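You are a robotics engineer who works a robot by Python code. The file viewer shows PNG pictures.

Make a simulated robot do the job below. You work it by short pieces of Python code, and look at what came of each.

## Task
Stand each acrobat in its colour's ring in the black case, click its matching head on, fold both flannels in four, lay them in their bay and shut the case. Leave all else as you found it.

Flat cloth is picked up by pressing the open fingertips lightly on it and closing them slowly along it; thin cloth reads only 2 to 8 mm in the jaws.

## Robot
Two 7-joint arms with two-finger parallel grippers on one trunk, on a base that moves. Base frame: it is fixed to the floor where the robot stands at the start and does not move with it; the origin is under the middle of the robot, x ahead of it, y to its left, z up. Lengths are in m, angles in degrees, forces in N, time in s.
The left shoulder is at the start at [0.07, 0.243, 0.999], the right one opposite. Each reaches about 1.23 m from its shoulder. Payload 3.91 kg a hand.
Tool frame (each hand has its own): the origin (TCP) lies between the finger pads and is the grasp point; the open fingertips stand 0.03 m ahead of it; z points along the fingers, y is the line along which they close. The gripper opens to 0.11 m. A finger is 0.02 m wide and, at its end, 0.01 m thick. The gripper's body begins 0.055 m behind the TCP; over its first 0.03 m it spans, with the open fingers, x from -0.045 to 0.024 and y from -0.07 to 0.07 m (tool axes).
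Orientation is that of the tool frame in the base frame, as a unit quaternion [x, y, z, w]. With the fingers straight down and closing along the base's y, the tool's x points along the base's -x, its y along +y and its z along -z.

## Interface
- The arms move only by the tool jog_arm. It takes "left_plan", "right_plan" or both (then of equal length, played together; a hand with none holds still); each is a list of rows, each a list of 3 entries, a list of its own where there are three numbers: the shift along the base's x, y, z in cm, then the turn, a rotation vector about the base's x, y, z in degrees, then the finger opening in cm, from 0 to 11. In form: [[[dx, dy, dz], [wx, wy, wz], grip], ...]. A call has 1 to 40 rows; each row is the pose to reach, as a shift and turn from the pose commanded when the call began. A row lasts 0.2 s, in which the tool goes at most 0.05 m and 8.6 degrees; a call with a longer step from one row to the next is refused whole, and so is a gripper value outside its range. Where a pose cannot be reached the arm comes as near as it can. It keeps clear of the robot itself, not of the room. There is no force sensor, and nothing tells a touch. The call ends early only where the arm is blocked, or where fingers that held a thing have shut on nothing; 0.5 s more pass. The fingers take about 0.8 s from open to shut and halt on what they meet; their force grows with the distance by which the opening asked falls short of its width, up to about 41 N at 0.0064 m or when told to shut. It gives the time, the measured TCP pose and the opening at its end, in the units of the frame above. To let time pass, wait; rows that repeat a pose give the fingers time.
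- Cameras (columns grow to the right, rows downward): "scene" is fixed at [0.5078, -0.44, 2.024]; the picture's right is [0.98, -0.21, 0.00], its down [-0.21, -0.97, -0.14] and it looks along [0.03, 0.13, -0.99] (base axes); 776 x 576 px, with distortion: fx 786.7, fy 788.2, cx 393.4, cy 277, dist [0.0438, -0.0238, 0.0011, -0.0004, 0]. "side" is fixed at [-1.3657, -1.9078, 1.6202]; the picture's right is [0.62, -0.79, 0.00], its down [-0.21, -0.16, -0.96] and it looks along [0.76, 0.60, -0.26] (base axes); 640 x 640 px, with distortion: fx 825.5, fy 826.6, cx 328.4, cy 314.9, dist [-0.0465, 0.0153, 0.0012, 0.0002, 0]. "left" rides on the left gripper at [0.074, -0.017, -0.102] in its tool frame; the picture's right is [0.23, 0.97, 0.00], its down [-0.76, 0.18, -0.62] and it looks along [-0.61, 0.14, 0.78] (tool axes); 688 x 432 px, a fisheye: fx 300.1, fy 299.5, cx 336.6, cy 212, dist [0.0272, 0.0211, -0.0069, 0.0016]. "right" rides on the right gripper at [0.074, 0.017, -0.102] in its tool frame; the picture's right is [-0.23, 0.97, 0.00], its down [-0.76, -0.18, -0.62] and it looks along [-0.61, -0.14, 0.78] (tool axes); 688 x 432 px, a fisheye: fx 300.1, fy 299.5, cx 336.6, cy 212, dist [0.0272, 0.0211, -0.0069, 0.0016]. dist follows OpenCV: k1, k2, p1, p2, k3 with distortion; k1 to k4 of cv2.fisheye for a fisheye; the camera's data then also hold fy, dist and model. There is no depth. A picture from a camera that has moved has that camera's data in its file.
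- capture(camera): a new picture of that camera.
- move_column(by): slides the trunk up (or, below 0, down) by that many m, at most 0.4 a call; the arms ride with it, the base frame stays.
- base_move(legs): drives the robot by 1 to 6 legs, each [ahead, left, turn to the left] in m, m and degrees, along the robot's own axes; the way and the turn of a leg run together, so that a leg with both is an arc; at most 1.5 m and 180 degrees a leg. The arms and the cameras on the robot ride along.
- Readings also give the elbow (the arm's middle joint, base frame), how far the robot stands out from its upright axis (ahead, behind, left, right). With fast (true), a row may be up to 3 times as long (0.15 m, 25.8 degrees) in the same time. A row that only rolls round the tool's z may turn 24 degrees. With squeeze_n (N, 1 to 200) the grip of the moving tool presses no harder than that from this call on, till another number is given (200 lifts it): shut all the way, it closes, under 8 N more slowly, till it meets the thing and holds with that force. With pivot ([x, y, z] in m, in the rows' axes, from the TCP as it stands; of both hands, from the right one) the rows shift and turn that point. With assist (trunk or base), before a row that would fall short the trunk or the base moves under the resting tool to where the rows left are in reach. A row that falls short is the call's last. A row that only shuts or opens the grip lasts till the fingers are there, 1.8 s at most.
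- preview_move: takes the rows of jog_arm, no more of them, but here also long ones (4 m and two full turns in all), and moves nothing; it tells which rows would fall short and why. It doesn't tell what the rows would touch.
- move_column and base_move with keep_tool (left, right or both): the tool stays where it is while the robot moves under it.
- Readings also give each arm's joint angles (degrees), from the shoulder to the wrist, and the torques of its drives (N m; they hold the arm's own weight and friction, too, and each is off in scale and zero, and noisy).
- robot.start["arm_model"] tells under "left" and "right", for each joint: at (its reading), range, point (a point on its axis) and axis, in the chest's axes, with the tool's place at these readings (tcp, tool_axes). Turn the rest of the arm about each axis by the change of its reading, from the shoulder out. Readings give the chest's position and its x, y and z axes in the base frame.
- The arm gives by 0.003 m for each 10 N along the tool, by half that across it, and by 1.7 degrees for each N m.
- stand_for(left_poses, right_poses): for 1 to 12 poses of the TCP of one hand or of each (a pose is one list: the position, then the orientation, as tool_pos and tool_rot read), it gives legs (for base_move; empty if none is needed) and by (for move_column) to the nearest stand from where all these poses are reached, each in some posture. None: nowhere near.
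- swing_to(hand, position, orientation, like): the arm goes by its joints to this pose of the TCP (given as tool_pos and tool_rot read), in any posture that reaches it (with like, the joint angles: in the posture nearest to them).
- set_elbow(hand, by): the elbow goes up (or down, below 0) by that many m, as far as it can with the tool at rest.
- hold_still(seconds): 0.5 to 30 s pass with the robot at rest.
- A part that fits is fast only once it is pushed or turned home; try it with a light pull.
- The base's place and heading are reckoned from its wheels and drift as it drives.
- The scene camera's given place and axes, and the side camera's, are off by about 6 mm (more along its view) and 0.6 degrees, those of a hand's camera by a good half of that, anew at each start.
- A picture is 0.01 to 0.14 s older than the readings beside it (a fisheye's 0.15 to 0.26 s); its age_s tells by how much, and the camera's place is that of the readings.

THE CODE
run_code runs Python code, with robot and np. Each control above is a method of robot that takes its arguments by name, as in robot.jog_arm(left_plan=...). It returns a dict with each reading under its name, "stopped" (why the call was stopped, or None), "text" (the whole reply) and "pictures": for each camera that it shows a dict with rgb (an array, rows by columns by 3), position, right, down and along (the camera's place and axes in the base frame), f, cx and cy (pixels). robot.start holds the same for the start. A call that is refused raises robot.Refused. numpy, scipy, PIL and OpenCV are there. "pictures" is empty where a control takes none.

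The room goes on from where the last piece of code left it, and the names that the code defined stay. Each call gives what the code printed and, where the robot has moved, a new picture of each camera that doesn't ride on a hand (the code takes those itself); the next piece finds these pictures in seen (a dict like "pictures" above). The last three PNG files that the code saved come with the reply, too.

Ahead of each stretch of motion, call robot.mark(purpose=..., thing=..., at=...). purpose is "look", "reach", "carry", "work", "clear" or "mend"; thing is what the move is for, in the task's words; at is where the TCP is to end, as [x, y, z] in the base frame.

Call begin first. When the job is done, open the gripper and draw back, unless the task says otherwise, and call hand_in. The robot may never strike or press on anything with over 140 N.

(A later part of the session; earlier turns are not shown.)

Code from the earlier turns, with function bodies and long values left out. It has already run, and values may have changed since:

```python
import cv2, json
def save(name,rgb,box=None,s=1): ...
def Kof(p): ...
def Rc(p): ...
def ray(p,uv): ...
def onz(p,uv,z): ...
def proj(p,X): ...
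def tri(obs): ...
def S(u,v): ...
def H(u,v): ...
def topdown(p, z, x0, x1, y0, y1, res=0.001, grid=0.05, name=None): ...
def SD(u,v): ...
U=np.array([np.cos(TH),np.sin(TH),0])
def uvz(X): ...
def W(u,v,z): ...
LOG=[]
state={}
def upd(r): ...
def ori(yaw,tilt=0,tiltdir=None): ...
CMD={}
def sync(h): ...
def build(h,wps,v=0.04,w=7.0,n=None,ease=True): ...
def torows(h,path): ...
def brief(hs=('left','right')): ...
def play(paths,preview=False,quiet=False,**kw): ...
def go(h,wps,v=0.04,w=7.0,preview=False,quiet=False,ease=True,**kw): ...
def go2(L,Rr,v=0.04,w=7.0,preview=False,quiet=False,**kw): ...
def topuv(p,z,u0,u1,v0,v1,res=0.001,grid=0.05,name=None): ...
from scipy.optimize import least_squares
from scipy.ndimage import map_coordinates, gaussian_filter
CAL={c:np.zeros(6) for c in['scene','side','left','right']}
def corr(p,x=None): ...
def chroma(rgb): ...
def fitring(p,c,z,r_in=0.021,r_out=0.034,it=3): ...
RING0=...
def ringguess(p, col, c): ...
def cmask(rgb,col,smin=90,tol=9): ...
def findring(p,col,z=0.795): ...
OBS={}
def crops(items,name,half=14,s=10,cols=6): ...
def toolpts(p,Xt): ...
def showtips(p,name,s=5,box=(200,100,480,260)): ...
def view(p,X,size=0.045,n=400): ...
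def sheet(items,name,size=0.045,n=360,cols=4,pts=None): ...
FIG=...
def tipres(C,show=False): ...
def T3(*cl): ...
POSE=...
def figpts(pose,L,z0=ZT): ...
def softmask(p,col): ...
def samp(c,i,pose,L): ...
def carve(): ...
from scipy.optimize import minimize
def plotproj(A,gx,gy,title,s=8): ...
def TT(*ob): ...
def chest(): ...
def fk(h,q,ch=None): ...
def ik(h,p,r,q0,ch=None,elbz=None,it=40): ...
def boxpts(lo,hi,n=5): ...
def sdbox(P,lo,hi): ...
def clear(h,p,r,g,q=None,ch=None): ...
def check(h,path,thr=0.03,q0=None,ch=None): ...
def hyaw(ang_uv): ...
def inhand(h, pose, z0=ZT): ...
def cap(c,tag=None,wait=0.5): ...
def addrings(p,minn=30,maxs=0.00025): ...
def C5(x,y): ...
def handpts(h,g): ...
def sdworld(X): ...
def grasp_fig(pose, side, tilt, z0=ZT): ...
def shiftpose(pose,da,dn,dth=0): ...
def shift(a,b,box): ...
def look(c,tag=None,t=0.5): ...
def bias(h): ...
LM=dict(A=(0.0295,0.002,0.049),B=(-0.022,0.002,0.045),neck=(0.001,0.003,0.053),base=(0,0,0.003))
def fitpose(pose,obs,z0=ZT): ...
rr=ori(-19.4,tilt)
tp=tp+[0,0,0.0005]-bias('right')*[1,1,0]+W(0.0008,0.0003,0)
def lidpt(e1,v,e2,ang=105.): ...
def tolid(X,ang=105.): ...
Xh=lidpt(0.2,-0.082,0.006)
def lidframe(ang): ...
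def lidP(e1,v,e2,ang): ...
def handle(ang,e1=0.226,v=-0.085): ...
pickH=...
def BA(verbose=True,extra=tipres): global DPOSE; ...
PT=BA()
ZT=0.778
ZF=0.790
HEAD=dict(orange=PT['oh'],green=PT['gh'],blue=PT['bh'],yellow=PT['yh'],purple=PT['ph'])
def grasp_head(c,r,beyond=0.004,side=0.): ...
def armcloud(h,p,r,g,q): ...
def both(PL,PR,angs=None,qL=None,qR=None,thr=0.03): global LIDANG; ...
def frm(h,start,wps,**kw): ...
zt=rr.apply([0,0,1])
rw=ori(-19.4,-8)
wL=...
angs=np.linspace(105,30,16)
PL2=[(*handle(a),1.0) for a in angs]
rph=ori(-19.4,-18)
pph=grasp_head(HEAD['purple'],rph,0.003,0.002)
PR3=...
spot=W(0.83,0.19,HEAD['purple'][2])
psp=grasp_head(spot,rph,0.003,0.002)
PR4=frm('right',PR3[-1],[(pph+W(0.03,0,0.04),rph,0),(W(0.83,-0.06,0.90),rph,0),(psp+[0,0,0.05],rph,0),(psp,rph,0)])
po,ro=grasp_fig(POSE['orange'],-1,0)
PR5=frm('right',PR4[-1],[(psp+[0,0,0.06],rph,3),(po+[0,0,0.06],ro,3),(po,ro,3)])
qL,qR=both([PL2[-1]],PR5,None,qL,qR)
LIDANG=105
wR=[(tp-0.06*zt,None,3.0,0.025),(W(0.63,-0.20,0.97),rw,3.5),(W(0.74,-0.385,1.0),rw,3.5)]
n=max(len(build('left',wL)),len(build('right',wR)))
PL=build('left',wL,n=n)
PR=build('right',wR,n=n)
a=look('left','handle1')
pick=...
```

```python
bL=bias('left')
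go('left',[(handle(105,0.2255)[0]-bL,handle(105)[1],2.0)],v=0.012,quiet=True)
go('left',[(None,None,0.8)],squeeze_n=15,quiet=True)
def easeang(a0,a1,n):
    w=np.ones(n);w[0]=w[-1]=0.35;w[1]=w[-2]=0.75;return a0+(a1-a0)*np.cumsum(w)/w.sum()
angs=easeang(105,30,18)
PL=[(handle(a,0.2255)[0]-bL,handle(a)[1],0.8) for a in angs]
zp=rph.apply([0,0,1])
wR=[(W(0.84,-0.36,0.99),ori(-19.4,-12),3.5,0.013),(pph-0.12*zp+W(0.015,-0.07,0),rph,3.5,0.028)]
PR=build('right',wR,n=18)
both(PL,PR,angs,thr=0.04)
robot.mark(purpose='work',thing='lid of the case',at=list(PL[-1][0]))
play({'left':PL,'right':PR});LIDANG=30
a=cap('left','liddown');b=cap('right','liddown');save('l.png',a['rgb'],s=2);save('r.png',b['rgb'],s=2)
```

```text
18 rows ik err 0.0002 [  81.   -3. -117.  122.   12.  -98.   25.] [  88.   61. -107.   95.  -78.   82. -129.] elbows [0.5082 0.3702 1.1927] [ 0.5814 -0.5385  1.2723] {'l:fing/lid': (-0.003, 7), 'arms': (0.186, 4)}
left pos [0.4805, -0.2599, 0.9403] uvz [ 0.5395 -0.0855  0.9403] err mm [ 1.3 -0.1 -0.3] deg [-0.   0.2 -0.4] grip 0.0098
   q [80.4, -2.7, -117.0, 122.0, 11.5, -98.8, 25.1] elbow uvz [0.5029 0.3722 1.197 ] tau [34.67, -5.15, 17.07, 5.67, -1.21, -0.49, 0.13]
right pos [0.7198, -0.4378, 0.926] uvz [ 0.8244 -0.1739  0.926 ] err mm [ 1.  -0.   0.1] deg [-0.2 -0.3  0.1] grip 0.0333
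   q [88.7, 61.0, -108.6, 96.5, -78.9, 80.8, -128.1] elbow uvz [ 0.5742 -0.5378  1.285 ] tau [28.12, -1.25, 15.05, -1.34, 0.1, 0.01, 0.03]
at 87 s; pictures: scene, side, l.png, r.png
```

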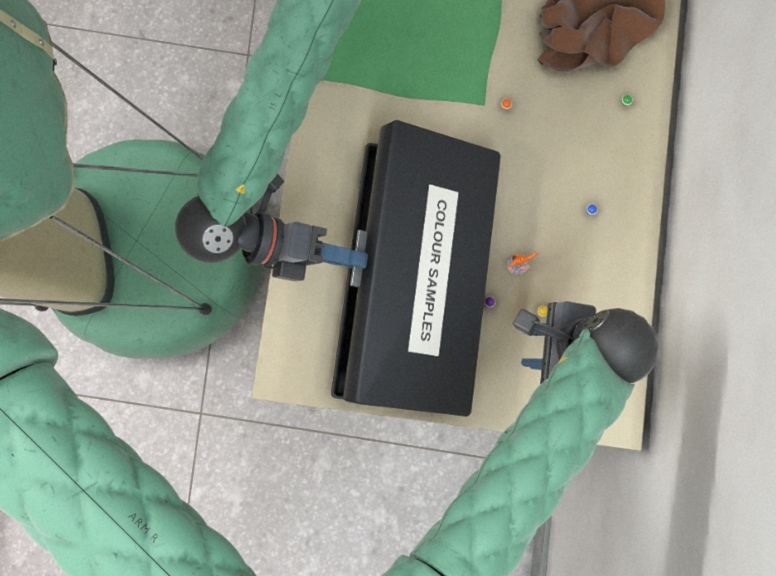

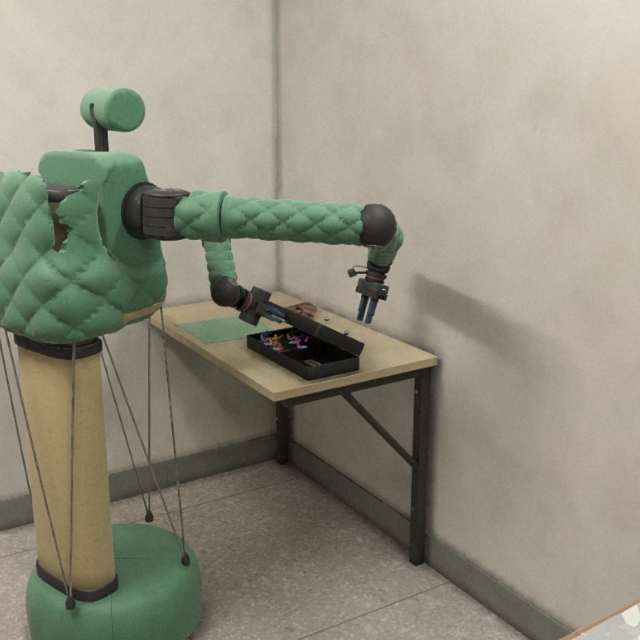

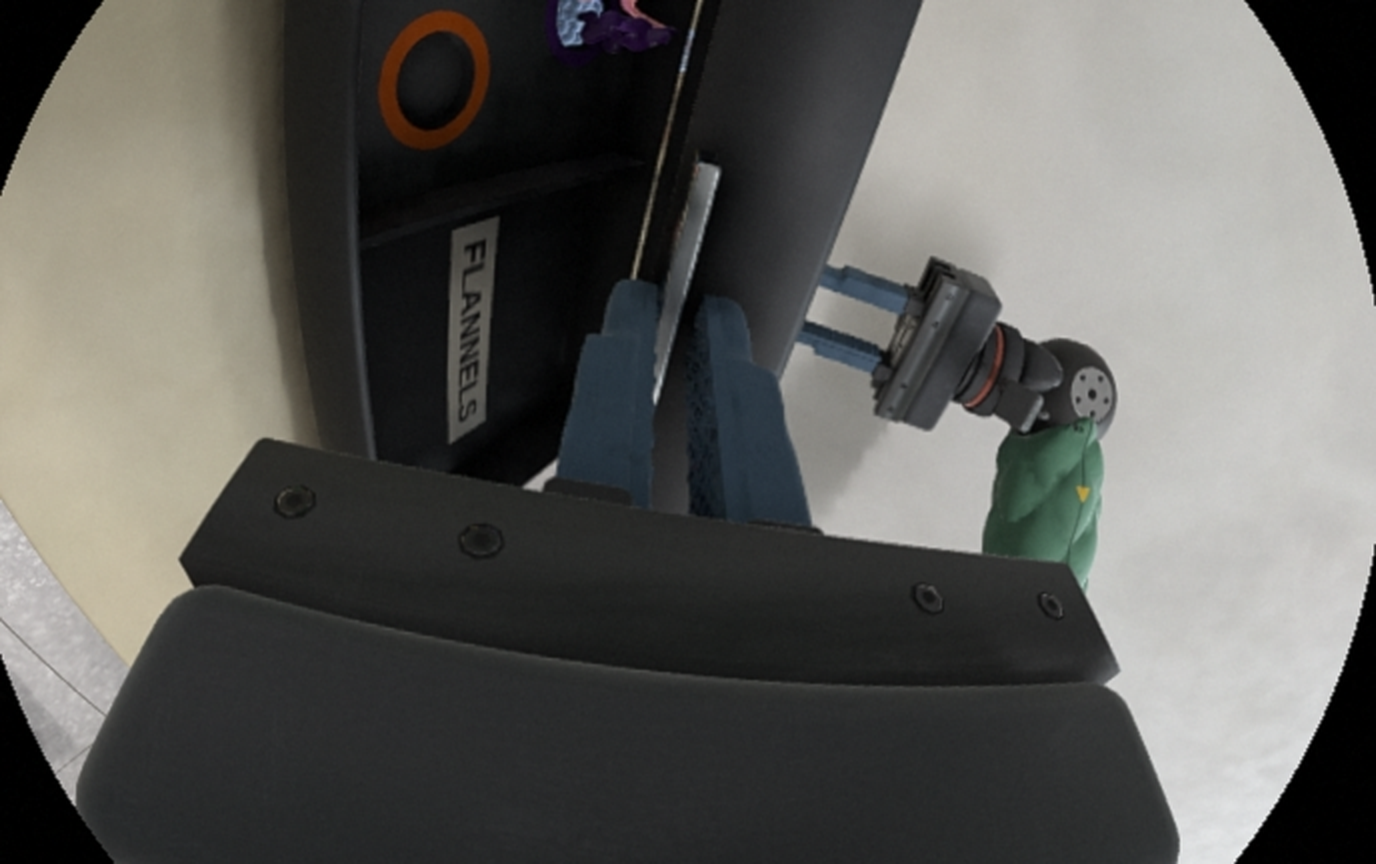

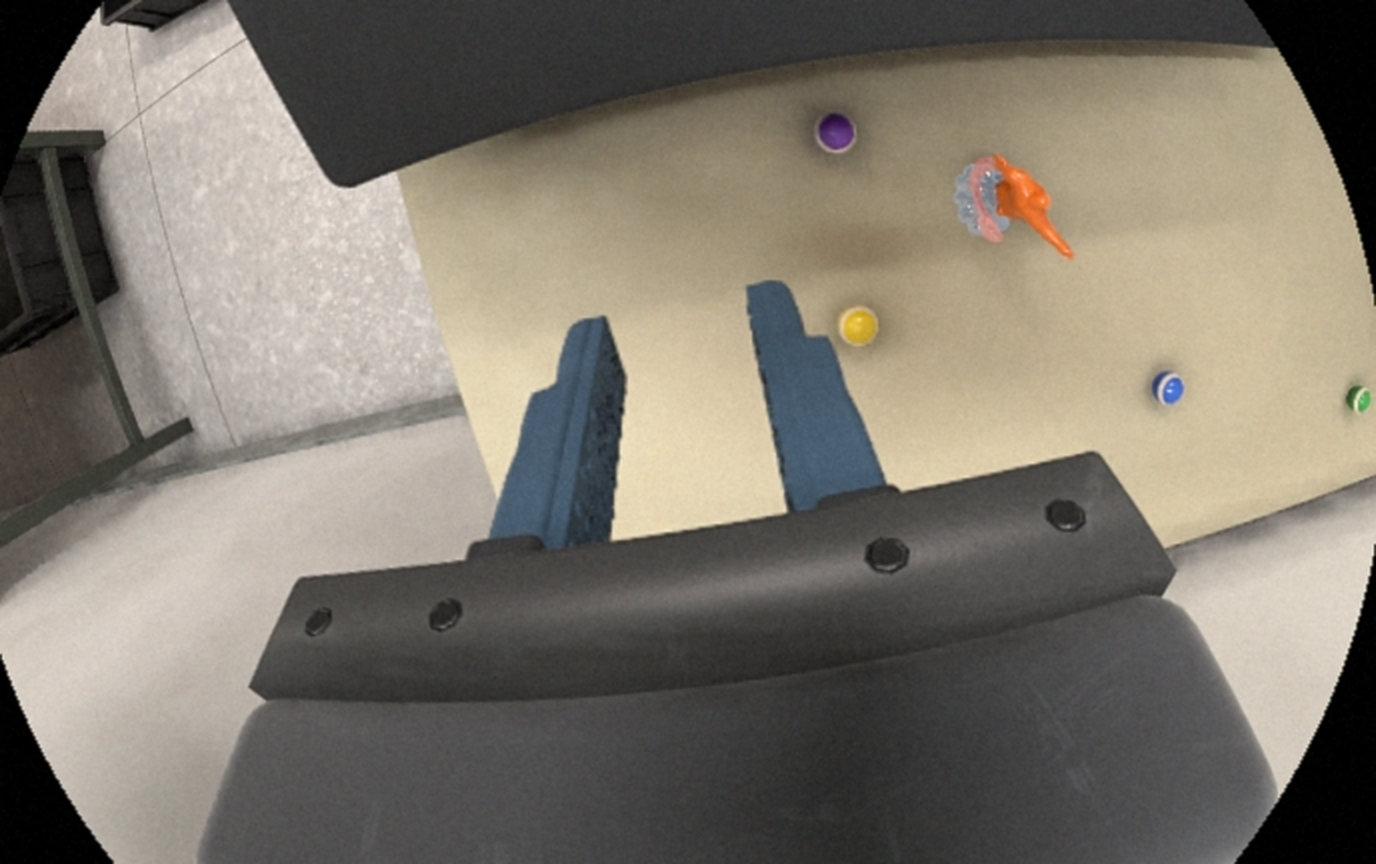

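```python
RHEAD=0.0086
def headfit(p,X,size=0.016,n=200,excl=None):
    """centre pixel of the ball's outline near X"""
    for _ in range(2):
        im,uv,inf=view(p,X,size,n);lab=cv2.GaussianBlur(cv2.cvtColor(im,cv2.COLOR_RGB2LAB).astype(np.float32),(0,0),1.5)
        gx=cv2.Sobel(lab,cv2.CV_32F,1,0);gy=cv2.Sobel(lab,cv2.CV_32F,0,1)
        an=np.linspace(0,2*np.pi,72,endpoint=False);c,s=np.cos(an),np.sin(an)
        if excl is not None: k=excl(an);c,s=c[k],s[k]
        def score(x):
            xx=x[0]+x[2]*c;yy=x[1]+x[2]*s
            g=np.sqrt(sum((map_coordinates(gx[...,k],[yy,xx],order=1)*c+map_coordinates(gy[...,k],[yy,xx],order=1)*s)**2*w for k,w in enumerate((0.5,1,1))))
            return -np.sqrt(g+1).mean()+((x[2]-r0)/r0/0.1)**2*0.3
        r0=RHEAD/(2*size)*n
        best=min(((score([n/2+dx,n/2+dy,r0]),dx,dy) for dx in range(-24,25,3) for dy in range(-24,25,3)))
        o=minimize(score,[n/2+best[1],n/2+best[2],r0],method='Nelder-Mead')
        px=np.array([map_coordinates(uv[...,k],[[o.x[1]],[o.x[0]]],order=1)[0] for k in(0,1)],float)
        q=corr(p);X=q['position']+ray(q,px)*inf[2]
    return px,o.x[2]*2*size/n
def headpos(p,X,z=None):
    px,r=headfit(p,X);Y=onz(corr(p),px,z or X[2]);print('head in',p['i'],uvz(Y),'moved mm',np.round(uvz(Y-X)*1000,1),'r',round(r,4));return Y
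robot.mark(purpose='reach',thing='purple head',at=list(pph))
bR=bias('right')
go('right',[(pph-0.075*zp+W(0.004,-0.012,0)-bR,rph,3.5),(pph-0.035*zp-bR,rph,3.5,0.025)])
b=look('right','ph1')
hp=headpos(b,HEAD['purple']);hy=headpos(b,HEAD['yellow'])
pick=sheet([(b,hp,'purple',hp),(b,hy,'yellow',hy),(b,FIG['orange'],'orange',figpts(POSE['orange'],list(LM.values()),ZT))],'a.png',size=0.035,n=500,cols=3)
save('r.png',b['rgb'],s=2)
```

```text
right pos [0.7025, -0.3581, 0.8446] uvz [ 0.7816 -0.1044  0.8446] err mm [ 0.4 -0.1 -0.3] deg [-0.2 -0.3  0.2] grip 0.0333
   q [83.2, 55.1, -110.3, 97.9, -82.1, 73.3, -121.2] elbow uvz [ 0.6023 -0.494   1.25  ] tau [29.37, 2.42, 14.34, 0.65, 0.06, -0.07, 0.15]
head in 46 [ 0.7664 -0.1037  0.7854] moved mm [1.5 0.4 0. ] r 0.0085
head in 46 [ 0.8565 -0.1127  0.7854] moved mm [ 7.  -4.6  0. ] r 0.0085
at 89 s; pictures: scene, side, a.png, r.png
```

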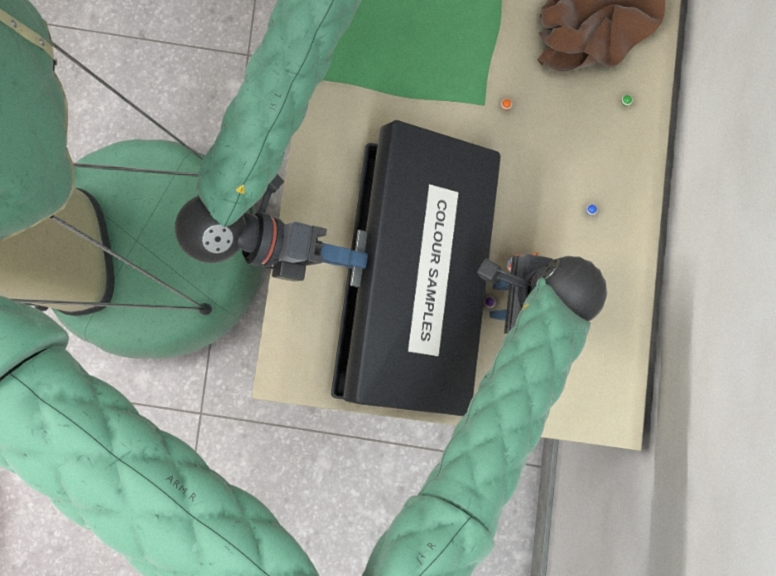

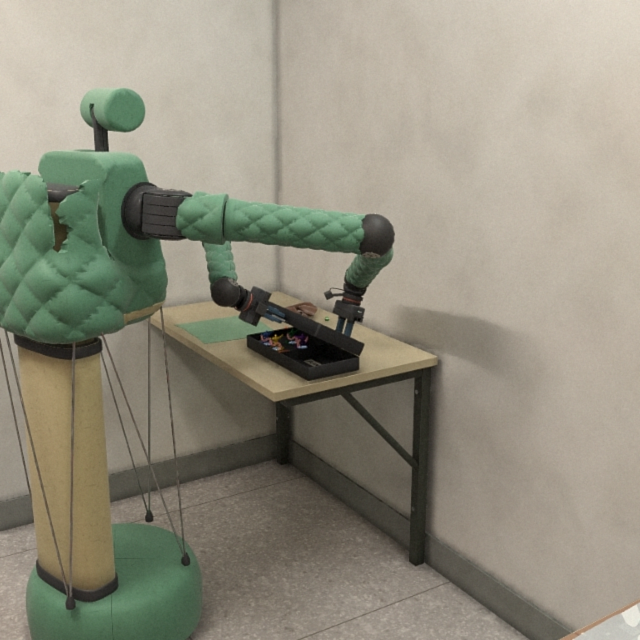

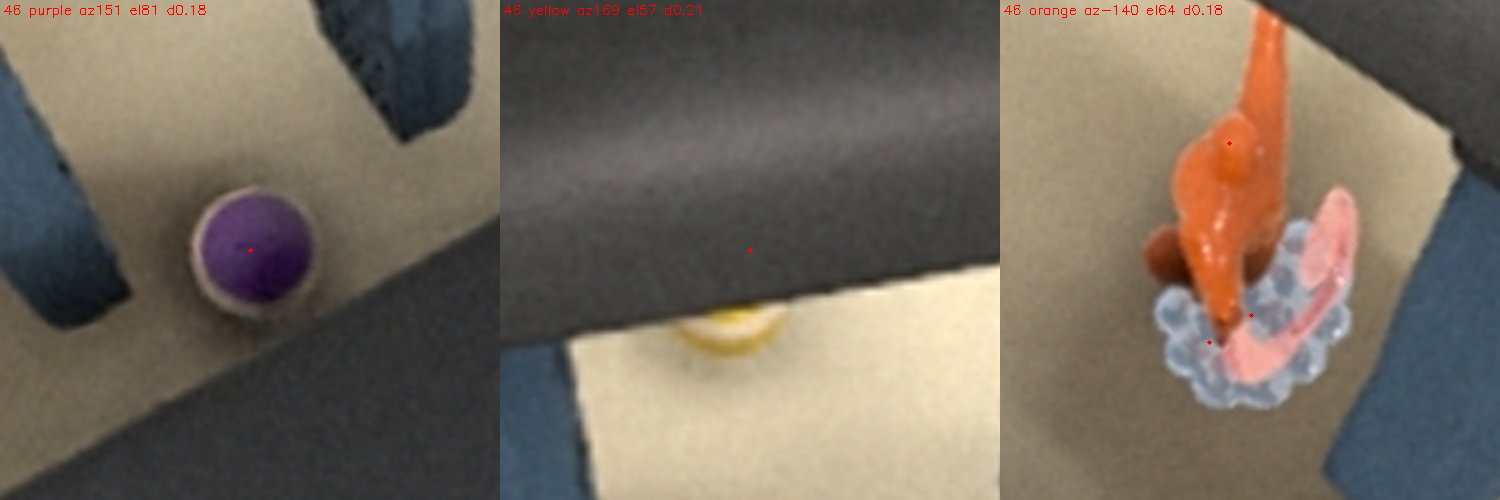

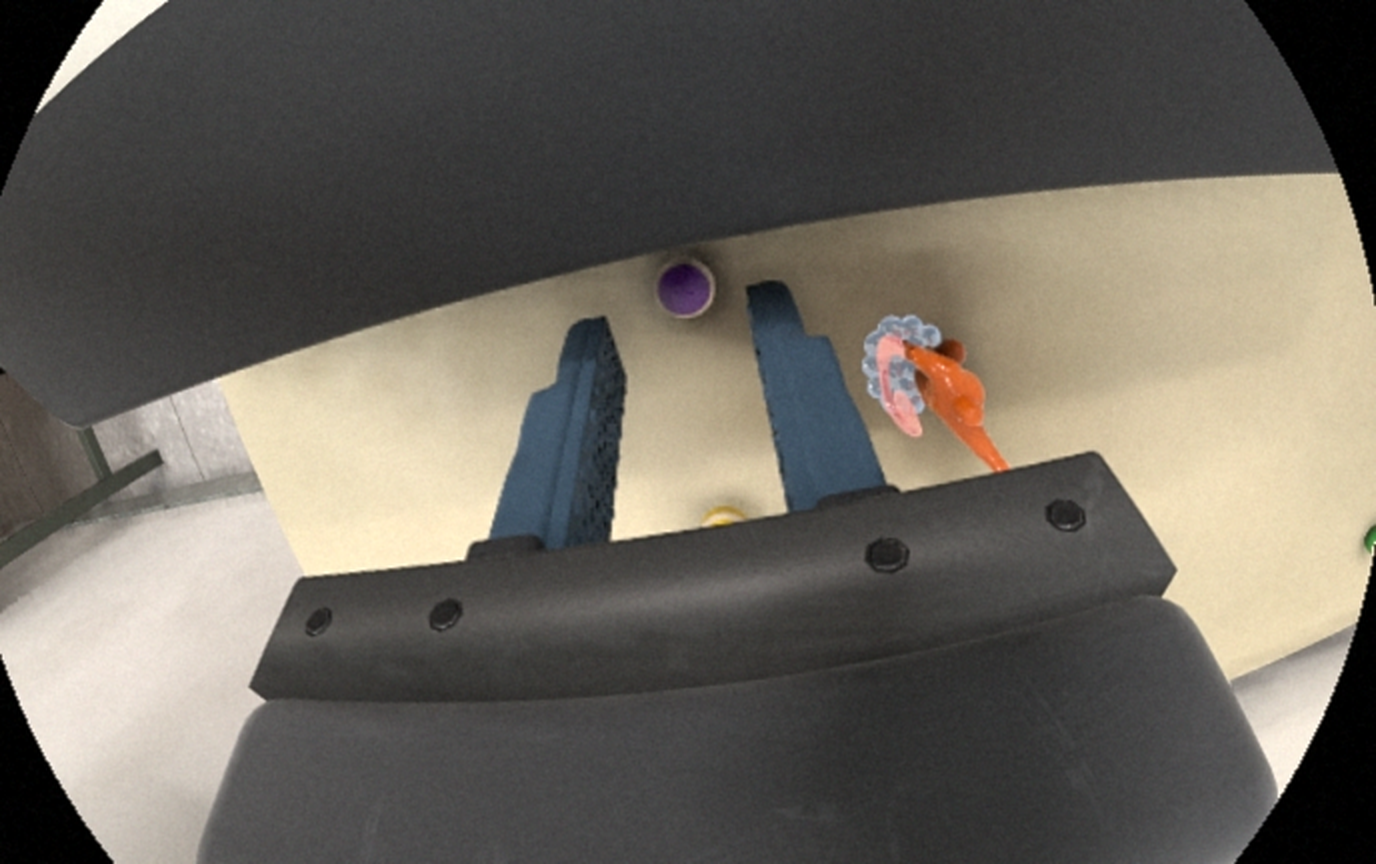

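```python
hp=W(0.7662,-0.1042,0.7854)
pph=grasp_head(hp,rph,0.003,0.002)
go('right',[(pph-0.014*zp-bR,rph,3.0),(pph-bR,rph,2.8,0.008)],v=0.02,quiet=True,ease=False)
go('right',[(None,None,0)],squeeze_n=10)
b=cap('right','ph2',wait=0);b['settled']=True
pick=sheet([(b,hp,'purple',hp)],'a.png',size=0.025,n=600,cols=1)
```

```text
right pos [0.6939, -0.3554, 0.8118] uvz [ 0.7726 -0.1047  0.8118] err mm [ 0.8 -0.5  0.2] deg [ 0.  -0.5  0.1] grip 0.0168
   q [80.6, 54.6, -110.5, 97.2, -83.5, 70.9, -121.2] elbow uvz [ 0.6022 -0.4908  1.234 ] tau [28.57, 3.67, 14.34, 0.94, 0.11, 0.07, 0.06]
at 92 s; pictures: scene, side, a.png
```

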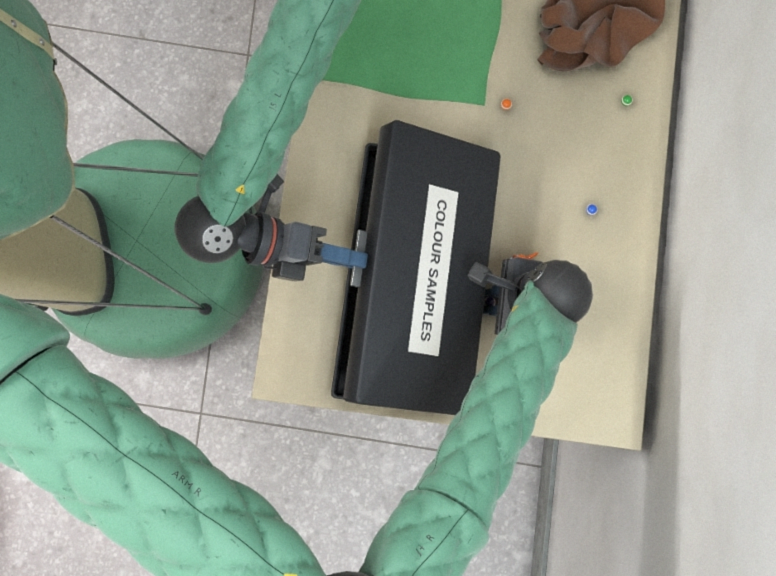

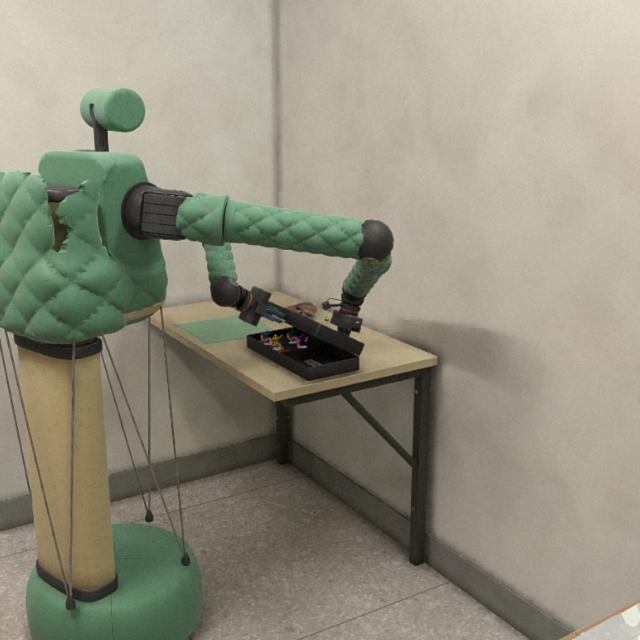

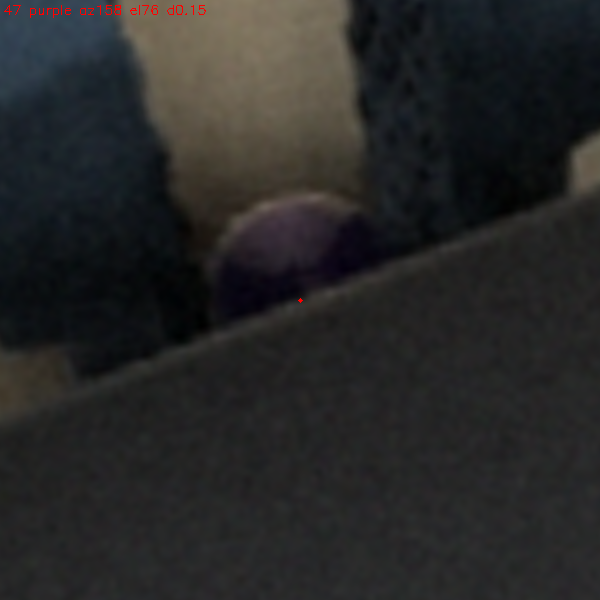

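```python
spot=W(0.83,0.19,hp[2]);psp=grasp_head(spot,rph,0.003,0.002)
wp=[(pph-0.06*zp,rph,None,0.025),(W(0.815,-0.07,0.905),rph,None),(W(0.835,0.11,0.895),rph,None),(psp+[0,0,0.035],rph,None),(psp+[0,0,0.012],rph,None,0.02)]
both([tuple(CMD['left'])],build('right',wp))
robot.mark(purpose='carry',thing='purple head',at=list(psp))
go('right',wp)
b=cap('right','ph3',wait=0)
Xi=toolpts(b,[-0.002,0,0.027])
pick=sheet([(b,Xi,'purple',Xi)],'a.png',size=0.025,n=600,cols=1)
```

```text
13 rows ik err 0.0001 [  80.   -3. -117.  121.   12.  -98.   25.] [  79.   24. -106.   70.  -76.   75. -118.] elbows [0.508  0.3701 1.193 ] [ 0.6829 -0.221   1.1958] {'l:fing/lid': (-0.003, 0), 'r:fing/lid': (0.024, 0), 'r:fing/case': (0.026, 0), 'r:fing/table': (0.013, 0), 'r:body/lid': (0.027, 0), 'arms': (0.127, 12)}
right pos [0.8528, -0.0986, 0.8231] uvz [0.8371 0.1903 0.8231] err mm [ 0.7  0.  -0.6] deg [ 0.1 -0.3  0.1] grip 0.0165
   q [79.8, 25.1, -105.9, 72.2, -76.4, 75.0, -117.2] elbow uvz [ 0.6791 -0.2273  1.203 ] tau [38.36, -0.44, 14.19, -1.28, 0.03, -0.05, 0.06]
at 95 s; pictures: scene, side, a.png
```

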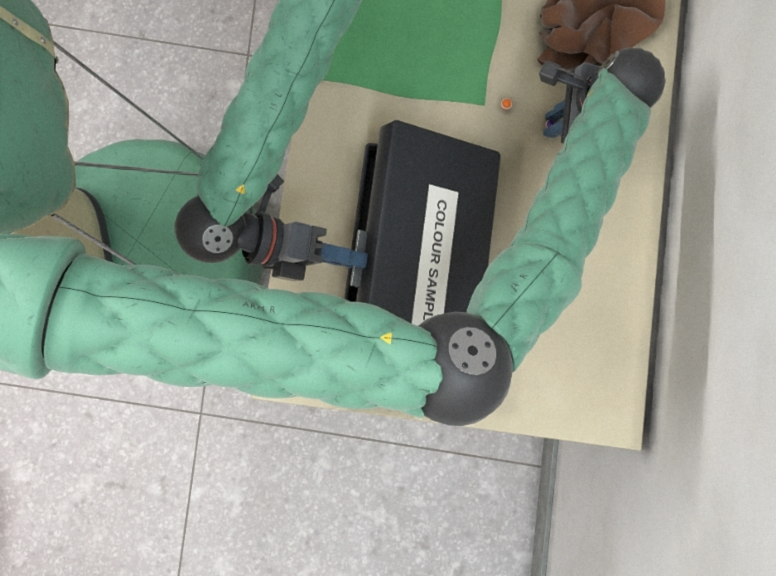

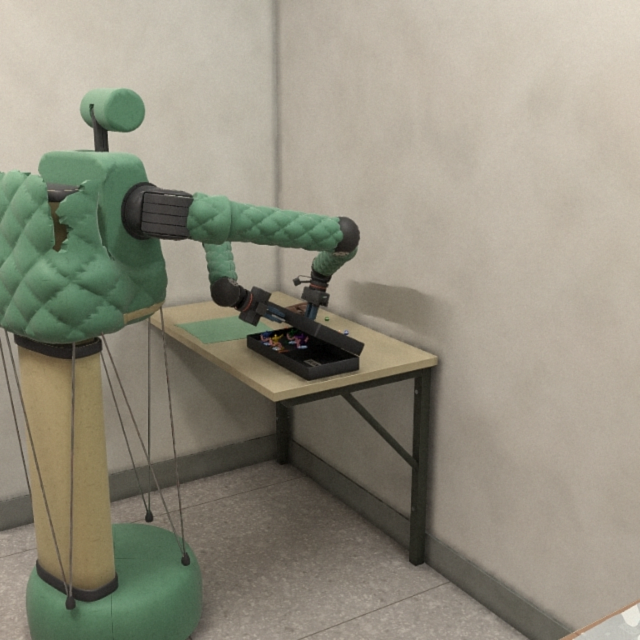

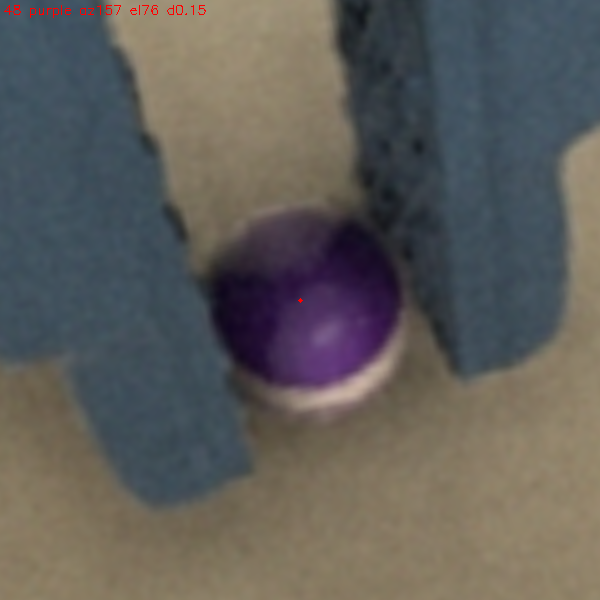

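```python
bR=bias('right')
go('right',[(psp+[0,0,0.004]-bR*[1,1,0],rph,None,0.008),(psp+[0,0,0.0003]-bR*[1,1,0],rph,None,0.004)],ease=False)
robot.mark(purpose='clear',thing='purple head',at=list(psp-0.05*zp))
go('right',[(None,None,3.0)],quiet=True)
b=cap('right','ph4',wait=0);b['settled']=True
HEAD['purple']=headpos(b,spot)
POSE['orange']=shiftpose(POSE['orange'],0.0005,-0.0008,0)
po,ro=grasp_fig(POSE['orange'],-1,0)
wp=[(psp-0.055*zp,rph,3.2,0.025),(W(0.825,0.06,0.905),ori(-3,-8),3.5),(po+[0,0,0.055]-bR,ro,3.5),(po+[0,0,0.032]-bR,ro,3.5,0.02)]
both([tuple(CMD['left'])],build('right',wp+[(po,ro,3)]))
robot.mark(purpose='reach',thing='orange acrobat',at=list(po))
go('right',wp)
a=look('right','or1')
pick=sheet([(b,HEAD['purple'],'purple',HEAD['purple']),(a,FIG['orange'],'orange',figpts(POSE['orange'],list(LM.values()),ZT))],'a.png',n=700,cols=2)
```

```text
right pos [0.8519, -0.0986, 0.8116] uvz [0.8363 0.19   0.8116] err mm [ 0.6  0.  -0.4] deg [ 0.1 -0.3  0.3] grip 0.0165
   q [79.1, 24.8, -106.0, 71.5, -76.7, 74.6, -117.6] elbow uvz [ 0.6781 -0.2245  1.196 ] tau [38.58, -0.05, 13.55, -0.41, 0.01, -0.04, 0.22]
head in 49 [0.8302 0.1899 0.7854] moved mm [ 0.2 -0.1  0. ] r 0.0085
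12 rows ik err 0.0002 [  80.   -3. -117.  121.   12.  -99.   25.] [  85.   50. -113.  100.  -99.   64. -139.] elbows [0.5092 0.3703 1.1911] [ 0.6314 -0.4519  1.2521] {'l:fing/lid': (-0.003, 0), 'r:fing/lid': (0.025, 10), 'r:fing/table': (0.015, 0), 'arms': (0.123, 11)}
right pos [0.7453, -0.3021, 0.8716] uvz [ 0.8033 -0.0374  0.8716] err mm [ 1.4 -0.4 -1. ] deg [ 0.1 -0.3 -0.1] grip 0.0355
   q [87.1, 51.5, -111.8, 103.1, -98.4, 66.7, -138.2] elbow uvz [ 0.6214 -0.4639  1.269 ] tau [29.51, -0.78, 14.55, 0.3, -0.12, -0.13, 0.13]
at 101 s; pictures: scene, side, a.png
```

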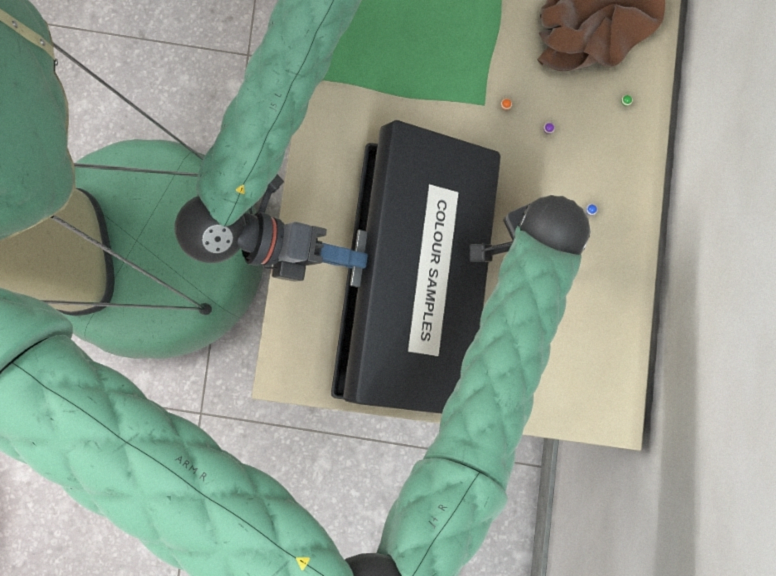

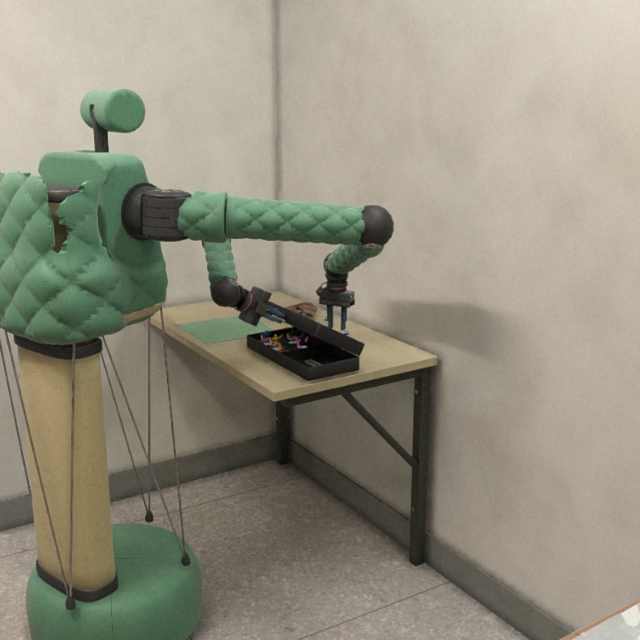

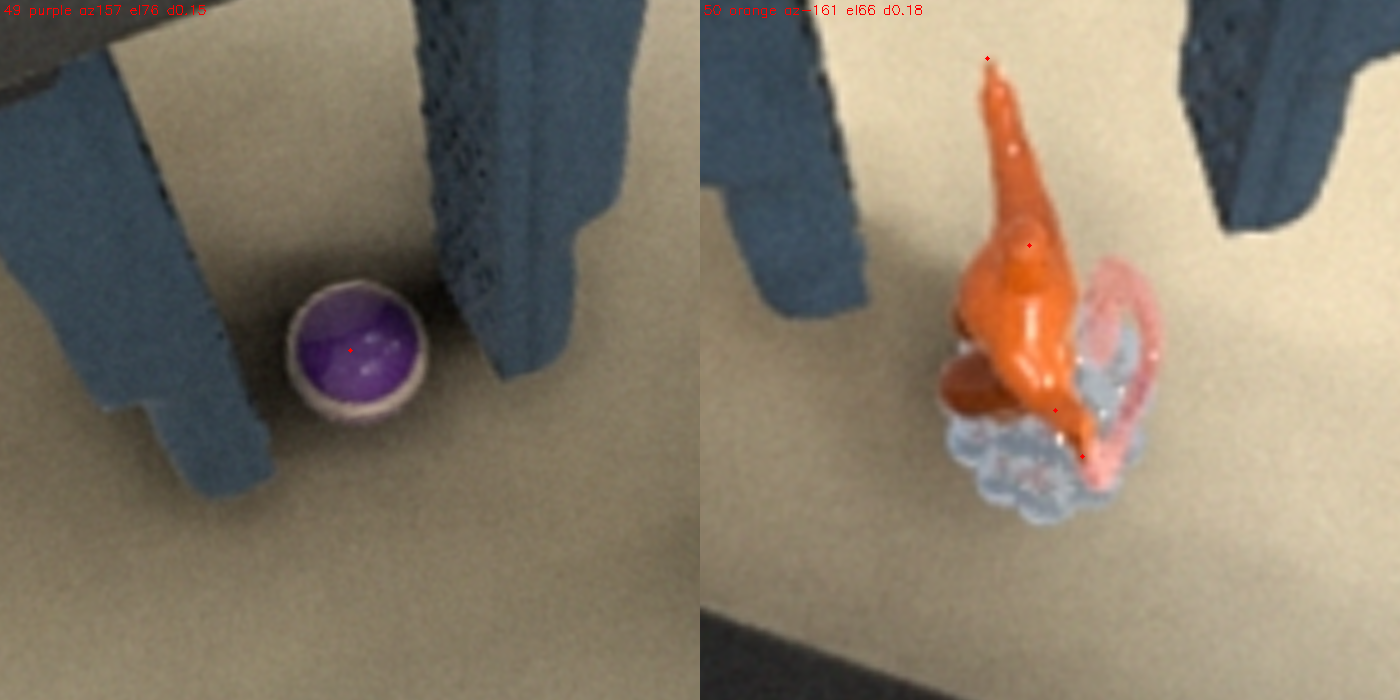

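```python
POSE['orange']=shiftpose(POSE['orange'],0,0.0006,-1)
po,ro=grasp_fig(POSE['orange'],-1,0,ZT)
bR=bias('right')
go('right',[(po+[0,0,-0.0007]-bR*[1,1,0.5],ro,3.0)],v=0.014,quiet=True)
go('right',[(None,None,0)],squeeze_n=8)
a=cap('right','or2',wait=0);a['settled']=True
pick=sheet([(a,FIG['orange'],'orange',figpts(POSE['orange'],list(LM.values()),ZT))],'a.png',n=600,cols=1)
assert 0.011<state['right_grip_width']<0.016
IH=inhand('right',POSE['orange'],ZT);print(IH)
rr=ori(-19.4)
wR=[(po+W(0.01,-0.005,0.05),ro,None,0.025),(W(0.85,-0.20,0.935),ori(0),None),(W(0.81,-0.375,0.945),ori(-12),None),(W(0.70,-0.385,0.95),rr,None,0.025)]
PR=build('right',wR)
angs=np.r_[[30]*5,easeang(30,104.5,18)]
PL=[(handle(a_,0.2255)[0]-bL,handle(a_)[1],0.8) for a_ in angs]
both(PL,PR,angs,thr=0.04);print(len(PR))
```

```text
right pos [0.7439, -0.3015, 0.8407] uvz [ 0.8018 -0.0373  0.8407] err mm [ 0.7 -0.6 -0. ] deg [ 0.1 -0.3 -0. ] grip 0.0134
   q [85.1, 50.5, -112.8, 101.6, -99.8, 64.4, -136.9] elbow uvz [ 0.6251 -0.4563  1.257 ] tau [29.33, 1.03, 14.12, 1.11, -0.13, -0.13, 0.17]
[ 0.0007 -0.0029  0.0627]
23 rows ik err 0.0002 [ 82. -10. -88.  65.  93. -98. -34.] [  94.   92. -113.  118.  -99.   73. -133.] elbows [0.5253 0.3045 1.2312] [ 0.3497 -0.7099  1.2894] {'l:fing/lid': (-0.003, 0), 'r:fing/lid': (0.037, 0), 'arms': (0.125, 0)}
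17
at 104 s; pictures: scene, side, a.png
```

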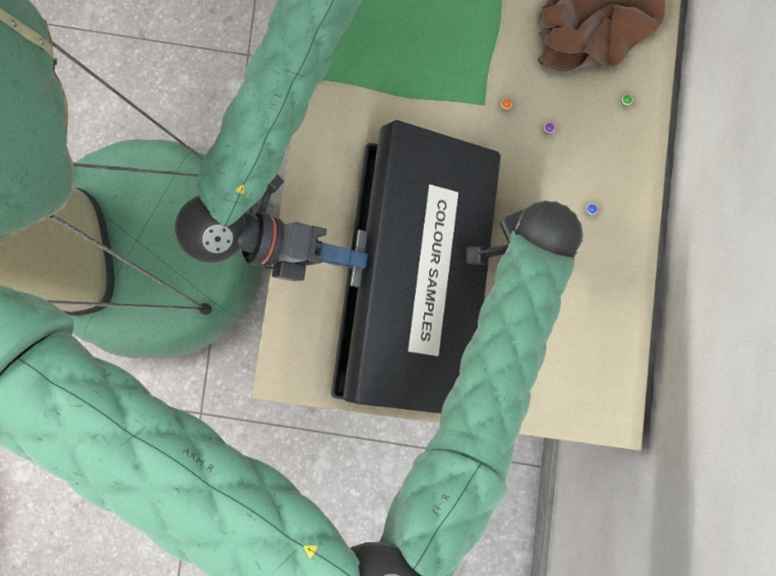

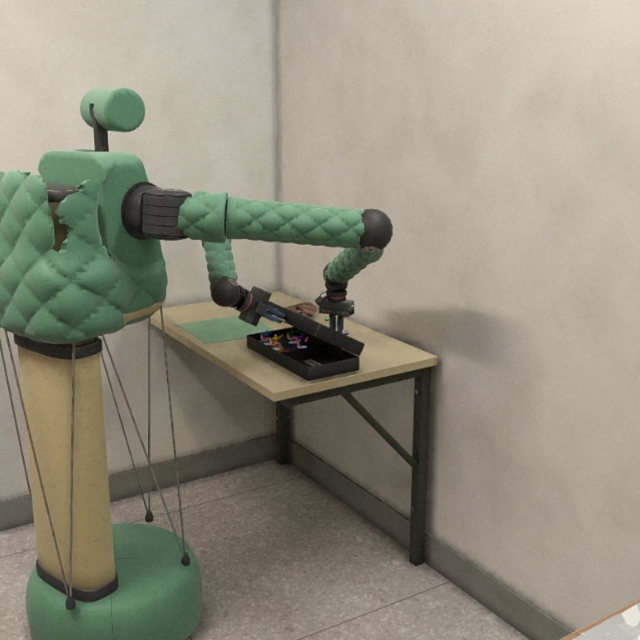

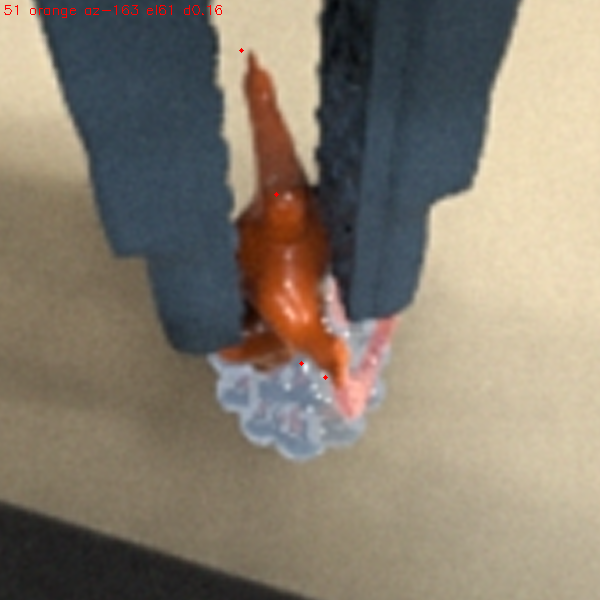

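```python
tgt=PT['ring_orange'].copy();tgt[2]=ZF;tp=tgt-rr.apply(IH)
robot.mark(purpose='carry',thing='orange acrobat (left hand opens the lid)',at=list(tp))
play({'left':PL,'right':PR});LIDANG=105
a=cap('left','lidup');save('l.png',a['rgb'],s=1.5)
```

```text
left pos [0.7184, -0.3434, 1.0398] uvz [ 0.7917 -0.0853  1.0398] err mm [ 0.5  0.5 -0.1] deg [-0.2  0.1 -0.1] grip 0.0098
   q [81.8, -8.7, -86.7, 67.2, 92.7, -98.3, -33.0] elbow uvz [0.5191 0.3143 1.23  ] tau [47.93, -6.51, 18.34, 4.05, 0.02, -0.07, 0.08]
right pos [0.5325, -0.5959, 0.95] uvz [ 0.7002 -0.3852  0.95  ] err mm [ 0.1 -0.2  0. ] deg [-0.3 -0.4  0.1] grip 0.0134
   q [90.7, 92.2, -109.1, 119.5, -100.4, 73.6, -131.8] elbow uvz [ 0.3396 -0.7116  1.292 ] tau [11.93, -2.33, 14.44, 1.29, -0.25, -0.18, 0.12]
at 109 s; pictures: scene, side, l.png
```

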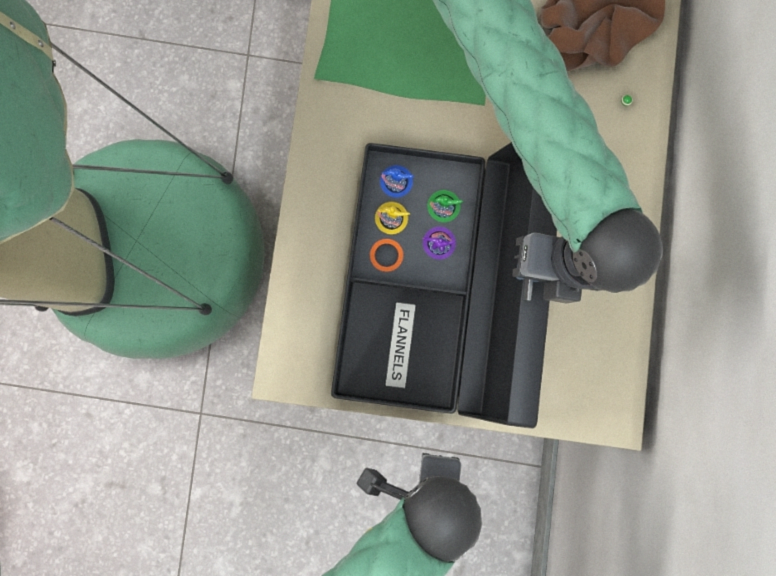

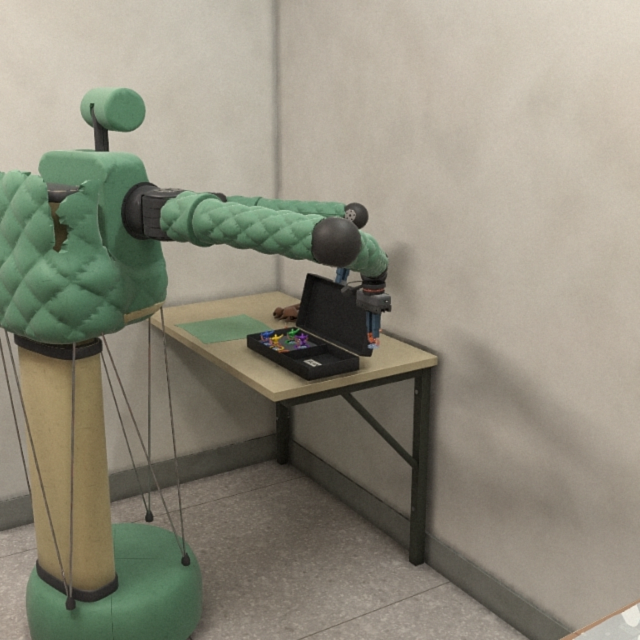

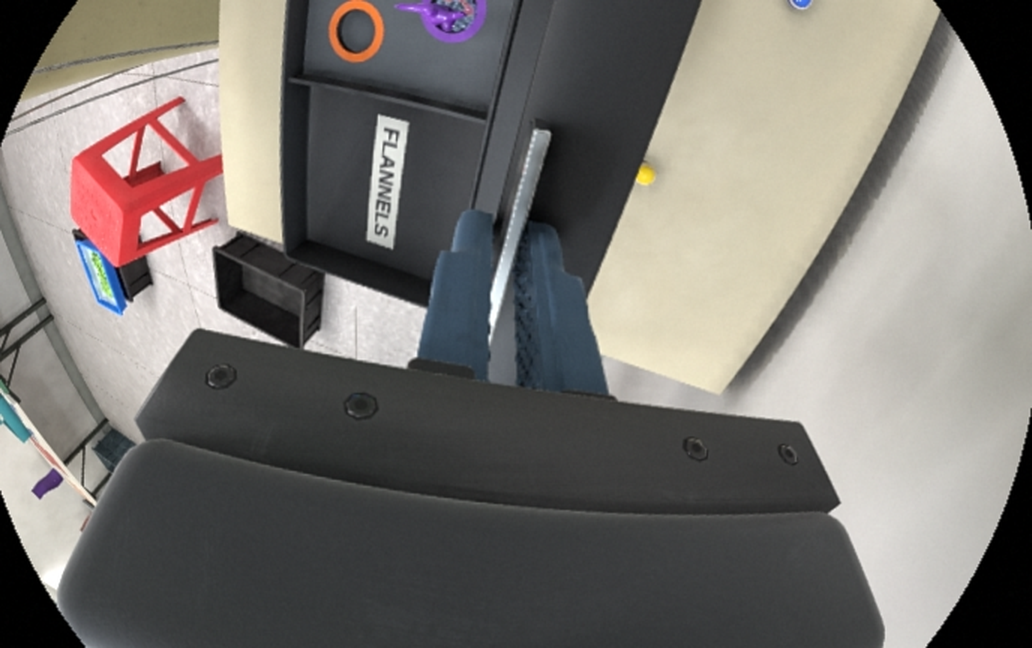

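```python
rv=ori(-19.4)
php=grasp_head(HEAD['purple']+W(0,-0.0008,0),rv)
wL=[(None,None,2.6),(*handle(104.5,0.27),3.0,0.025),(W(0.815,0.08,1.09),ori(-70,6,-U),3.5),(W(0.83,0.20,1.02),ori(-30),3.5),(php+W(0,0.008,0.10),rv,3.5),(php+[0,0,0.04],rv,3.5,0.03)]
wR=[(W(0.61,-0.30,0.95),rr,None),(W(0.592,-0.12,0.935),rr,None),(tp+[0,0,0.055]-bR,rr,None),(tp+[0,0,0.022]-bR,rr,None,0.02)]
n=max(len(build('left',wL)),len(build('right',wR)))
PL=build('left',wL,n=n);PR=build('right',wR,n=n);both(PL,PR,thr=0.035)
robot.mark(purpose='carry',thing='orange acrobat',at=list(tp))
play({'left':PL,'right':PR})
b=look('right','oring');a=cap('left','ph5',wait=0);a['settled']=True
addrings(b)
ps=np.array([*uvz(toolpts(b,IH))[:2],0]);z0=toolpts(b,IH)[2];L=figpts(ps,list(LM.values()),z0);X=toolpts(b,IH)+[0,0,0.03]
pick=sheet([(b,X,'orange',L),(a,HEAD['purple'],'purple',HEAD['purple'])],'b.png',n=600,cols=2);save('r.png',b['rgb'],s=2)
```

```text
20 rows ik err 0.0002 [ 73.  12. -92.  73.  75. -79.  43.] [  82.   58. -112.  128. -112.   71.  -86.] elbows [0.4454 0.4934 1.1418] [ 0.5923 -0.5181  1.2427] {'l:fing/lid': (0.003, 0), 'l:body/lid': (0.015, 19), 'l:flange/lid': (0.032, 19), 'l:wrist/lid': (0.031, 19), 'arms': (0.168, 19)}
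left pos [0.8465, -0.097, 0.8508] uvz [0.8307 0.1897 0.8508] err mm [ 0.6  0.4 -0.6] deg [ 0.2 -0.3 -0.1] grip 0.0333
   q [73.5, 12.8, -92.9, 74.4, 75.3, -79.2, 43.9] elbow uvz [0.4416 0.5011 1.15  ] tau [49.47, -5.57, 18.85, 4.74, 0.01, -0.17, 0.07]
right pos [0.5442, -0.2444, 0.8753] uvz [ 0.5945 -0.0498  0.8753] err mm [ 0.7 -0.2 -0.3] deg [ 0.1 -0.2 -0.1] grip 0.0134
   q [84.5, 57.8, -114.5, 128.8, -112.5, 69.6, -84.6] elbow uvz [ 0.5887 -0.5157  1.258 ] tau [24.18, 1.54, 12.48, 4.85, -0.15, -0.2, 0.04]
53 green [ 0.42 -0.36] 0.0261 44 0.66 False
53 purple [ 1.18 -2.33] 0.0278 20 1.05 False
53 blue [ 0.25 -0.2 ] 0.0261 42 1.11 False
53 yellow [ 0.25 -0.33] 0.026 45 1.15 False
53 orange [ 0.15 -0.41] 0.026 38 0.76 False
at 114 s; pictures: scene, side, b.png, r.png
```

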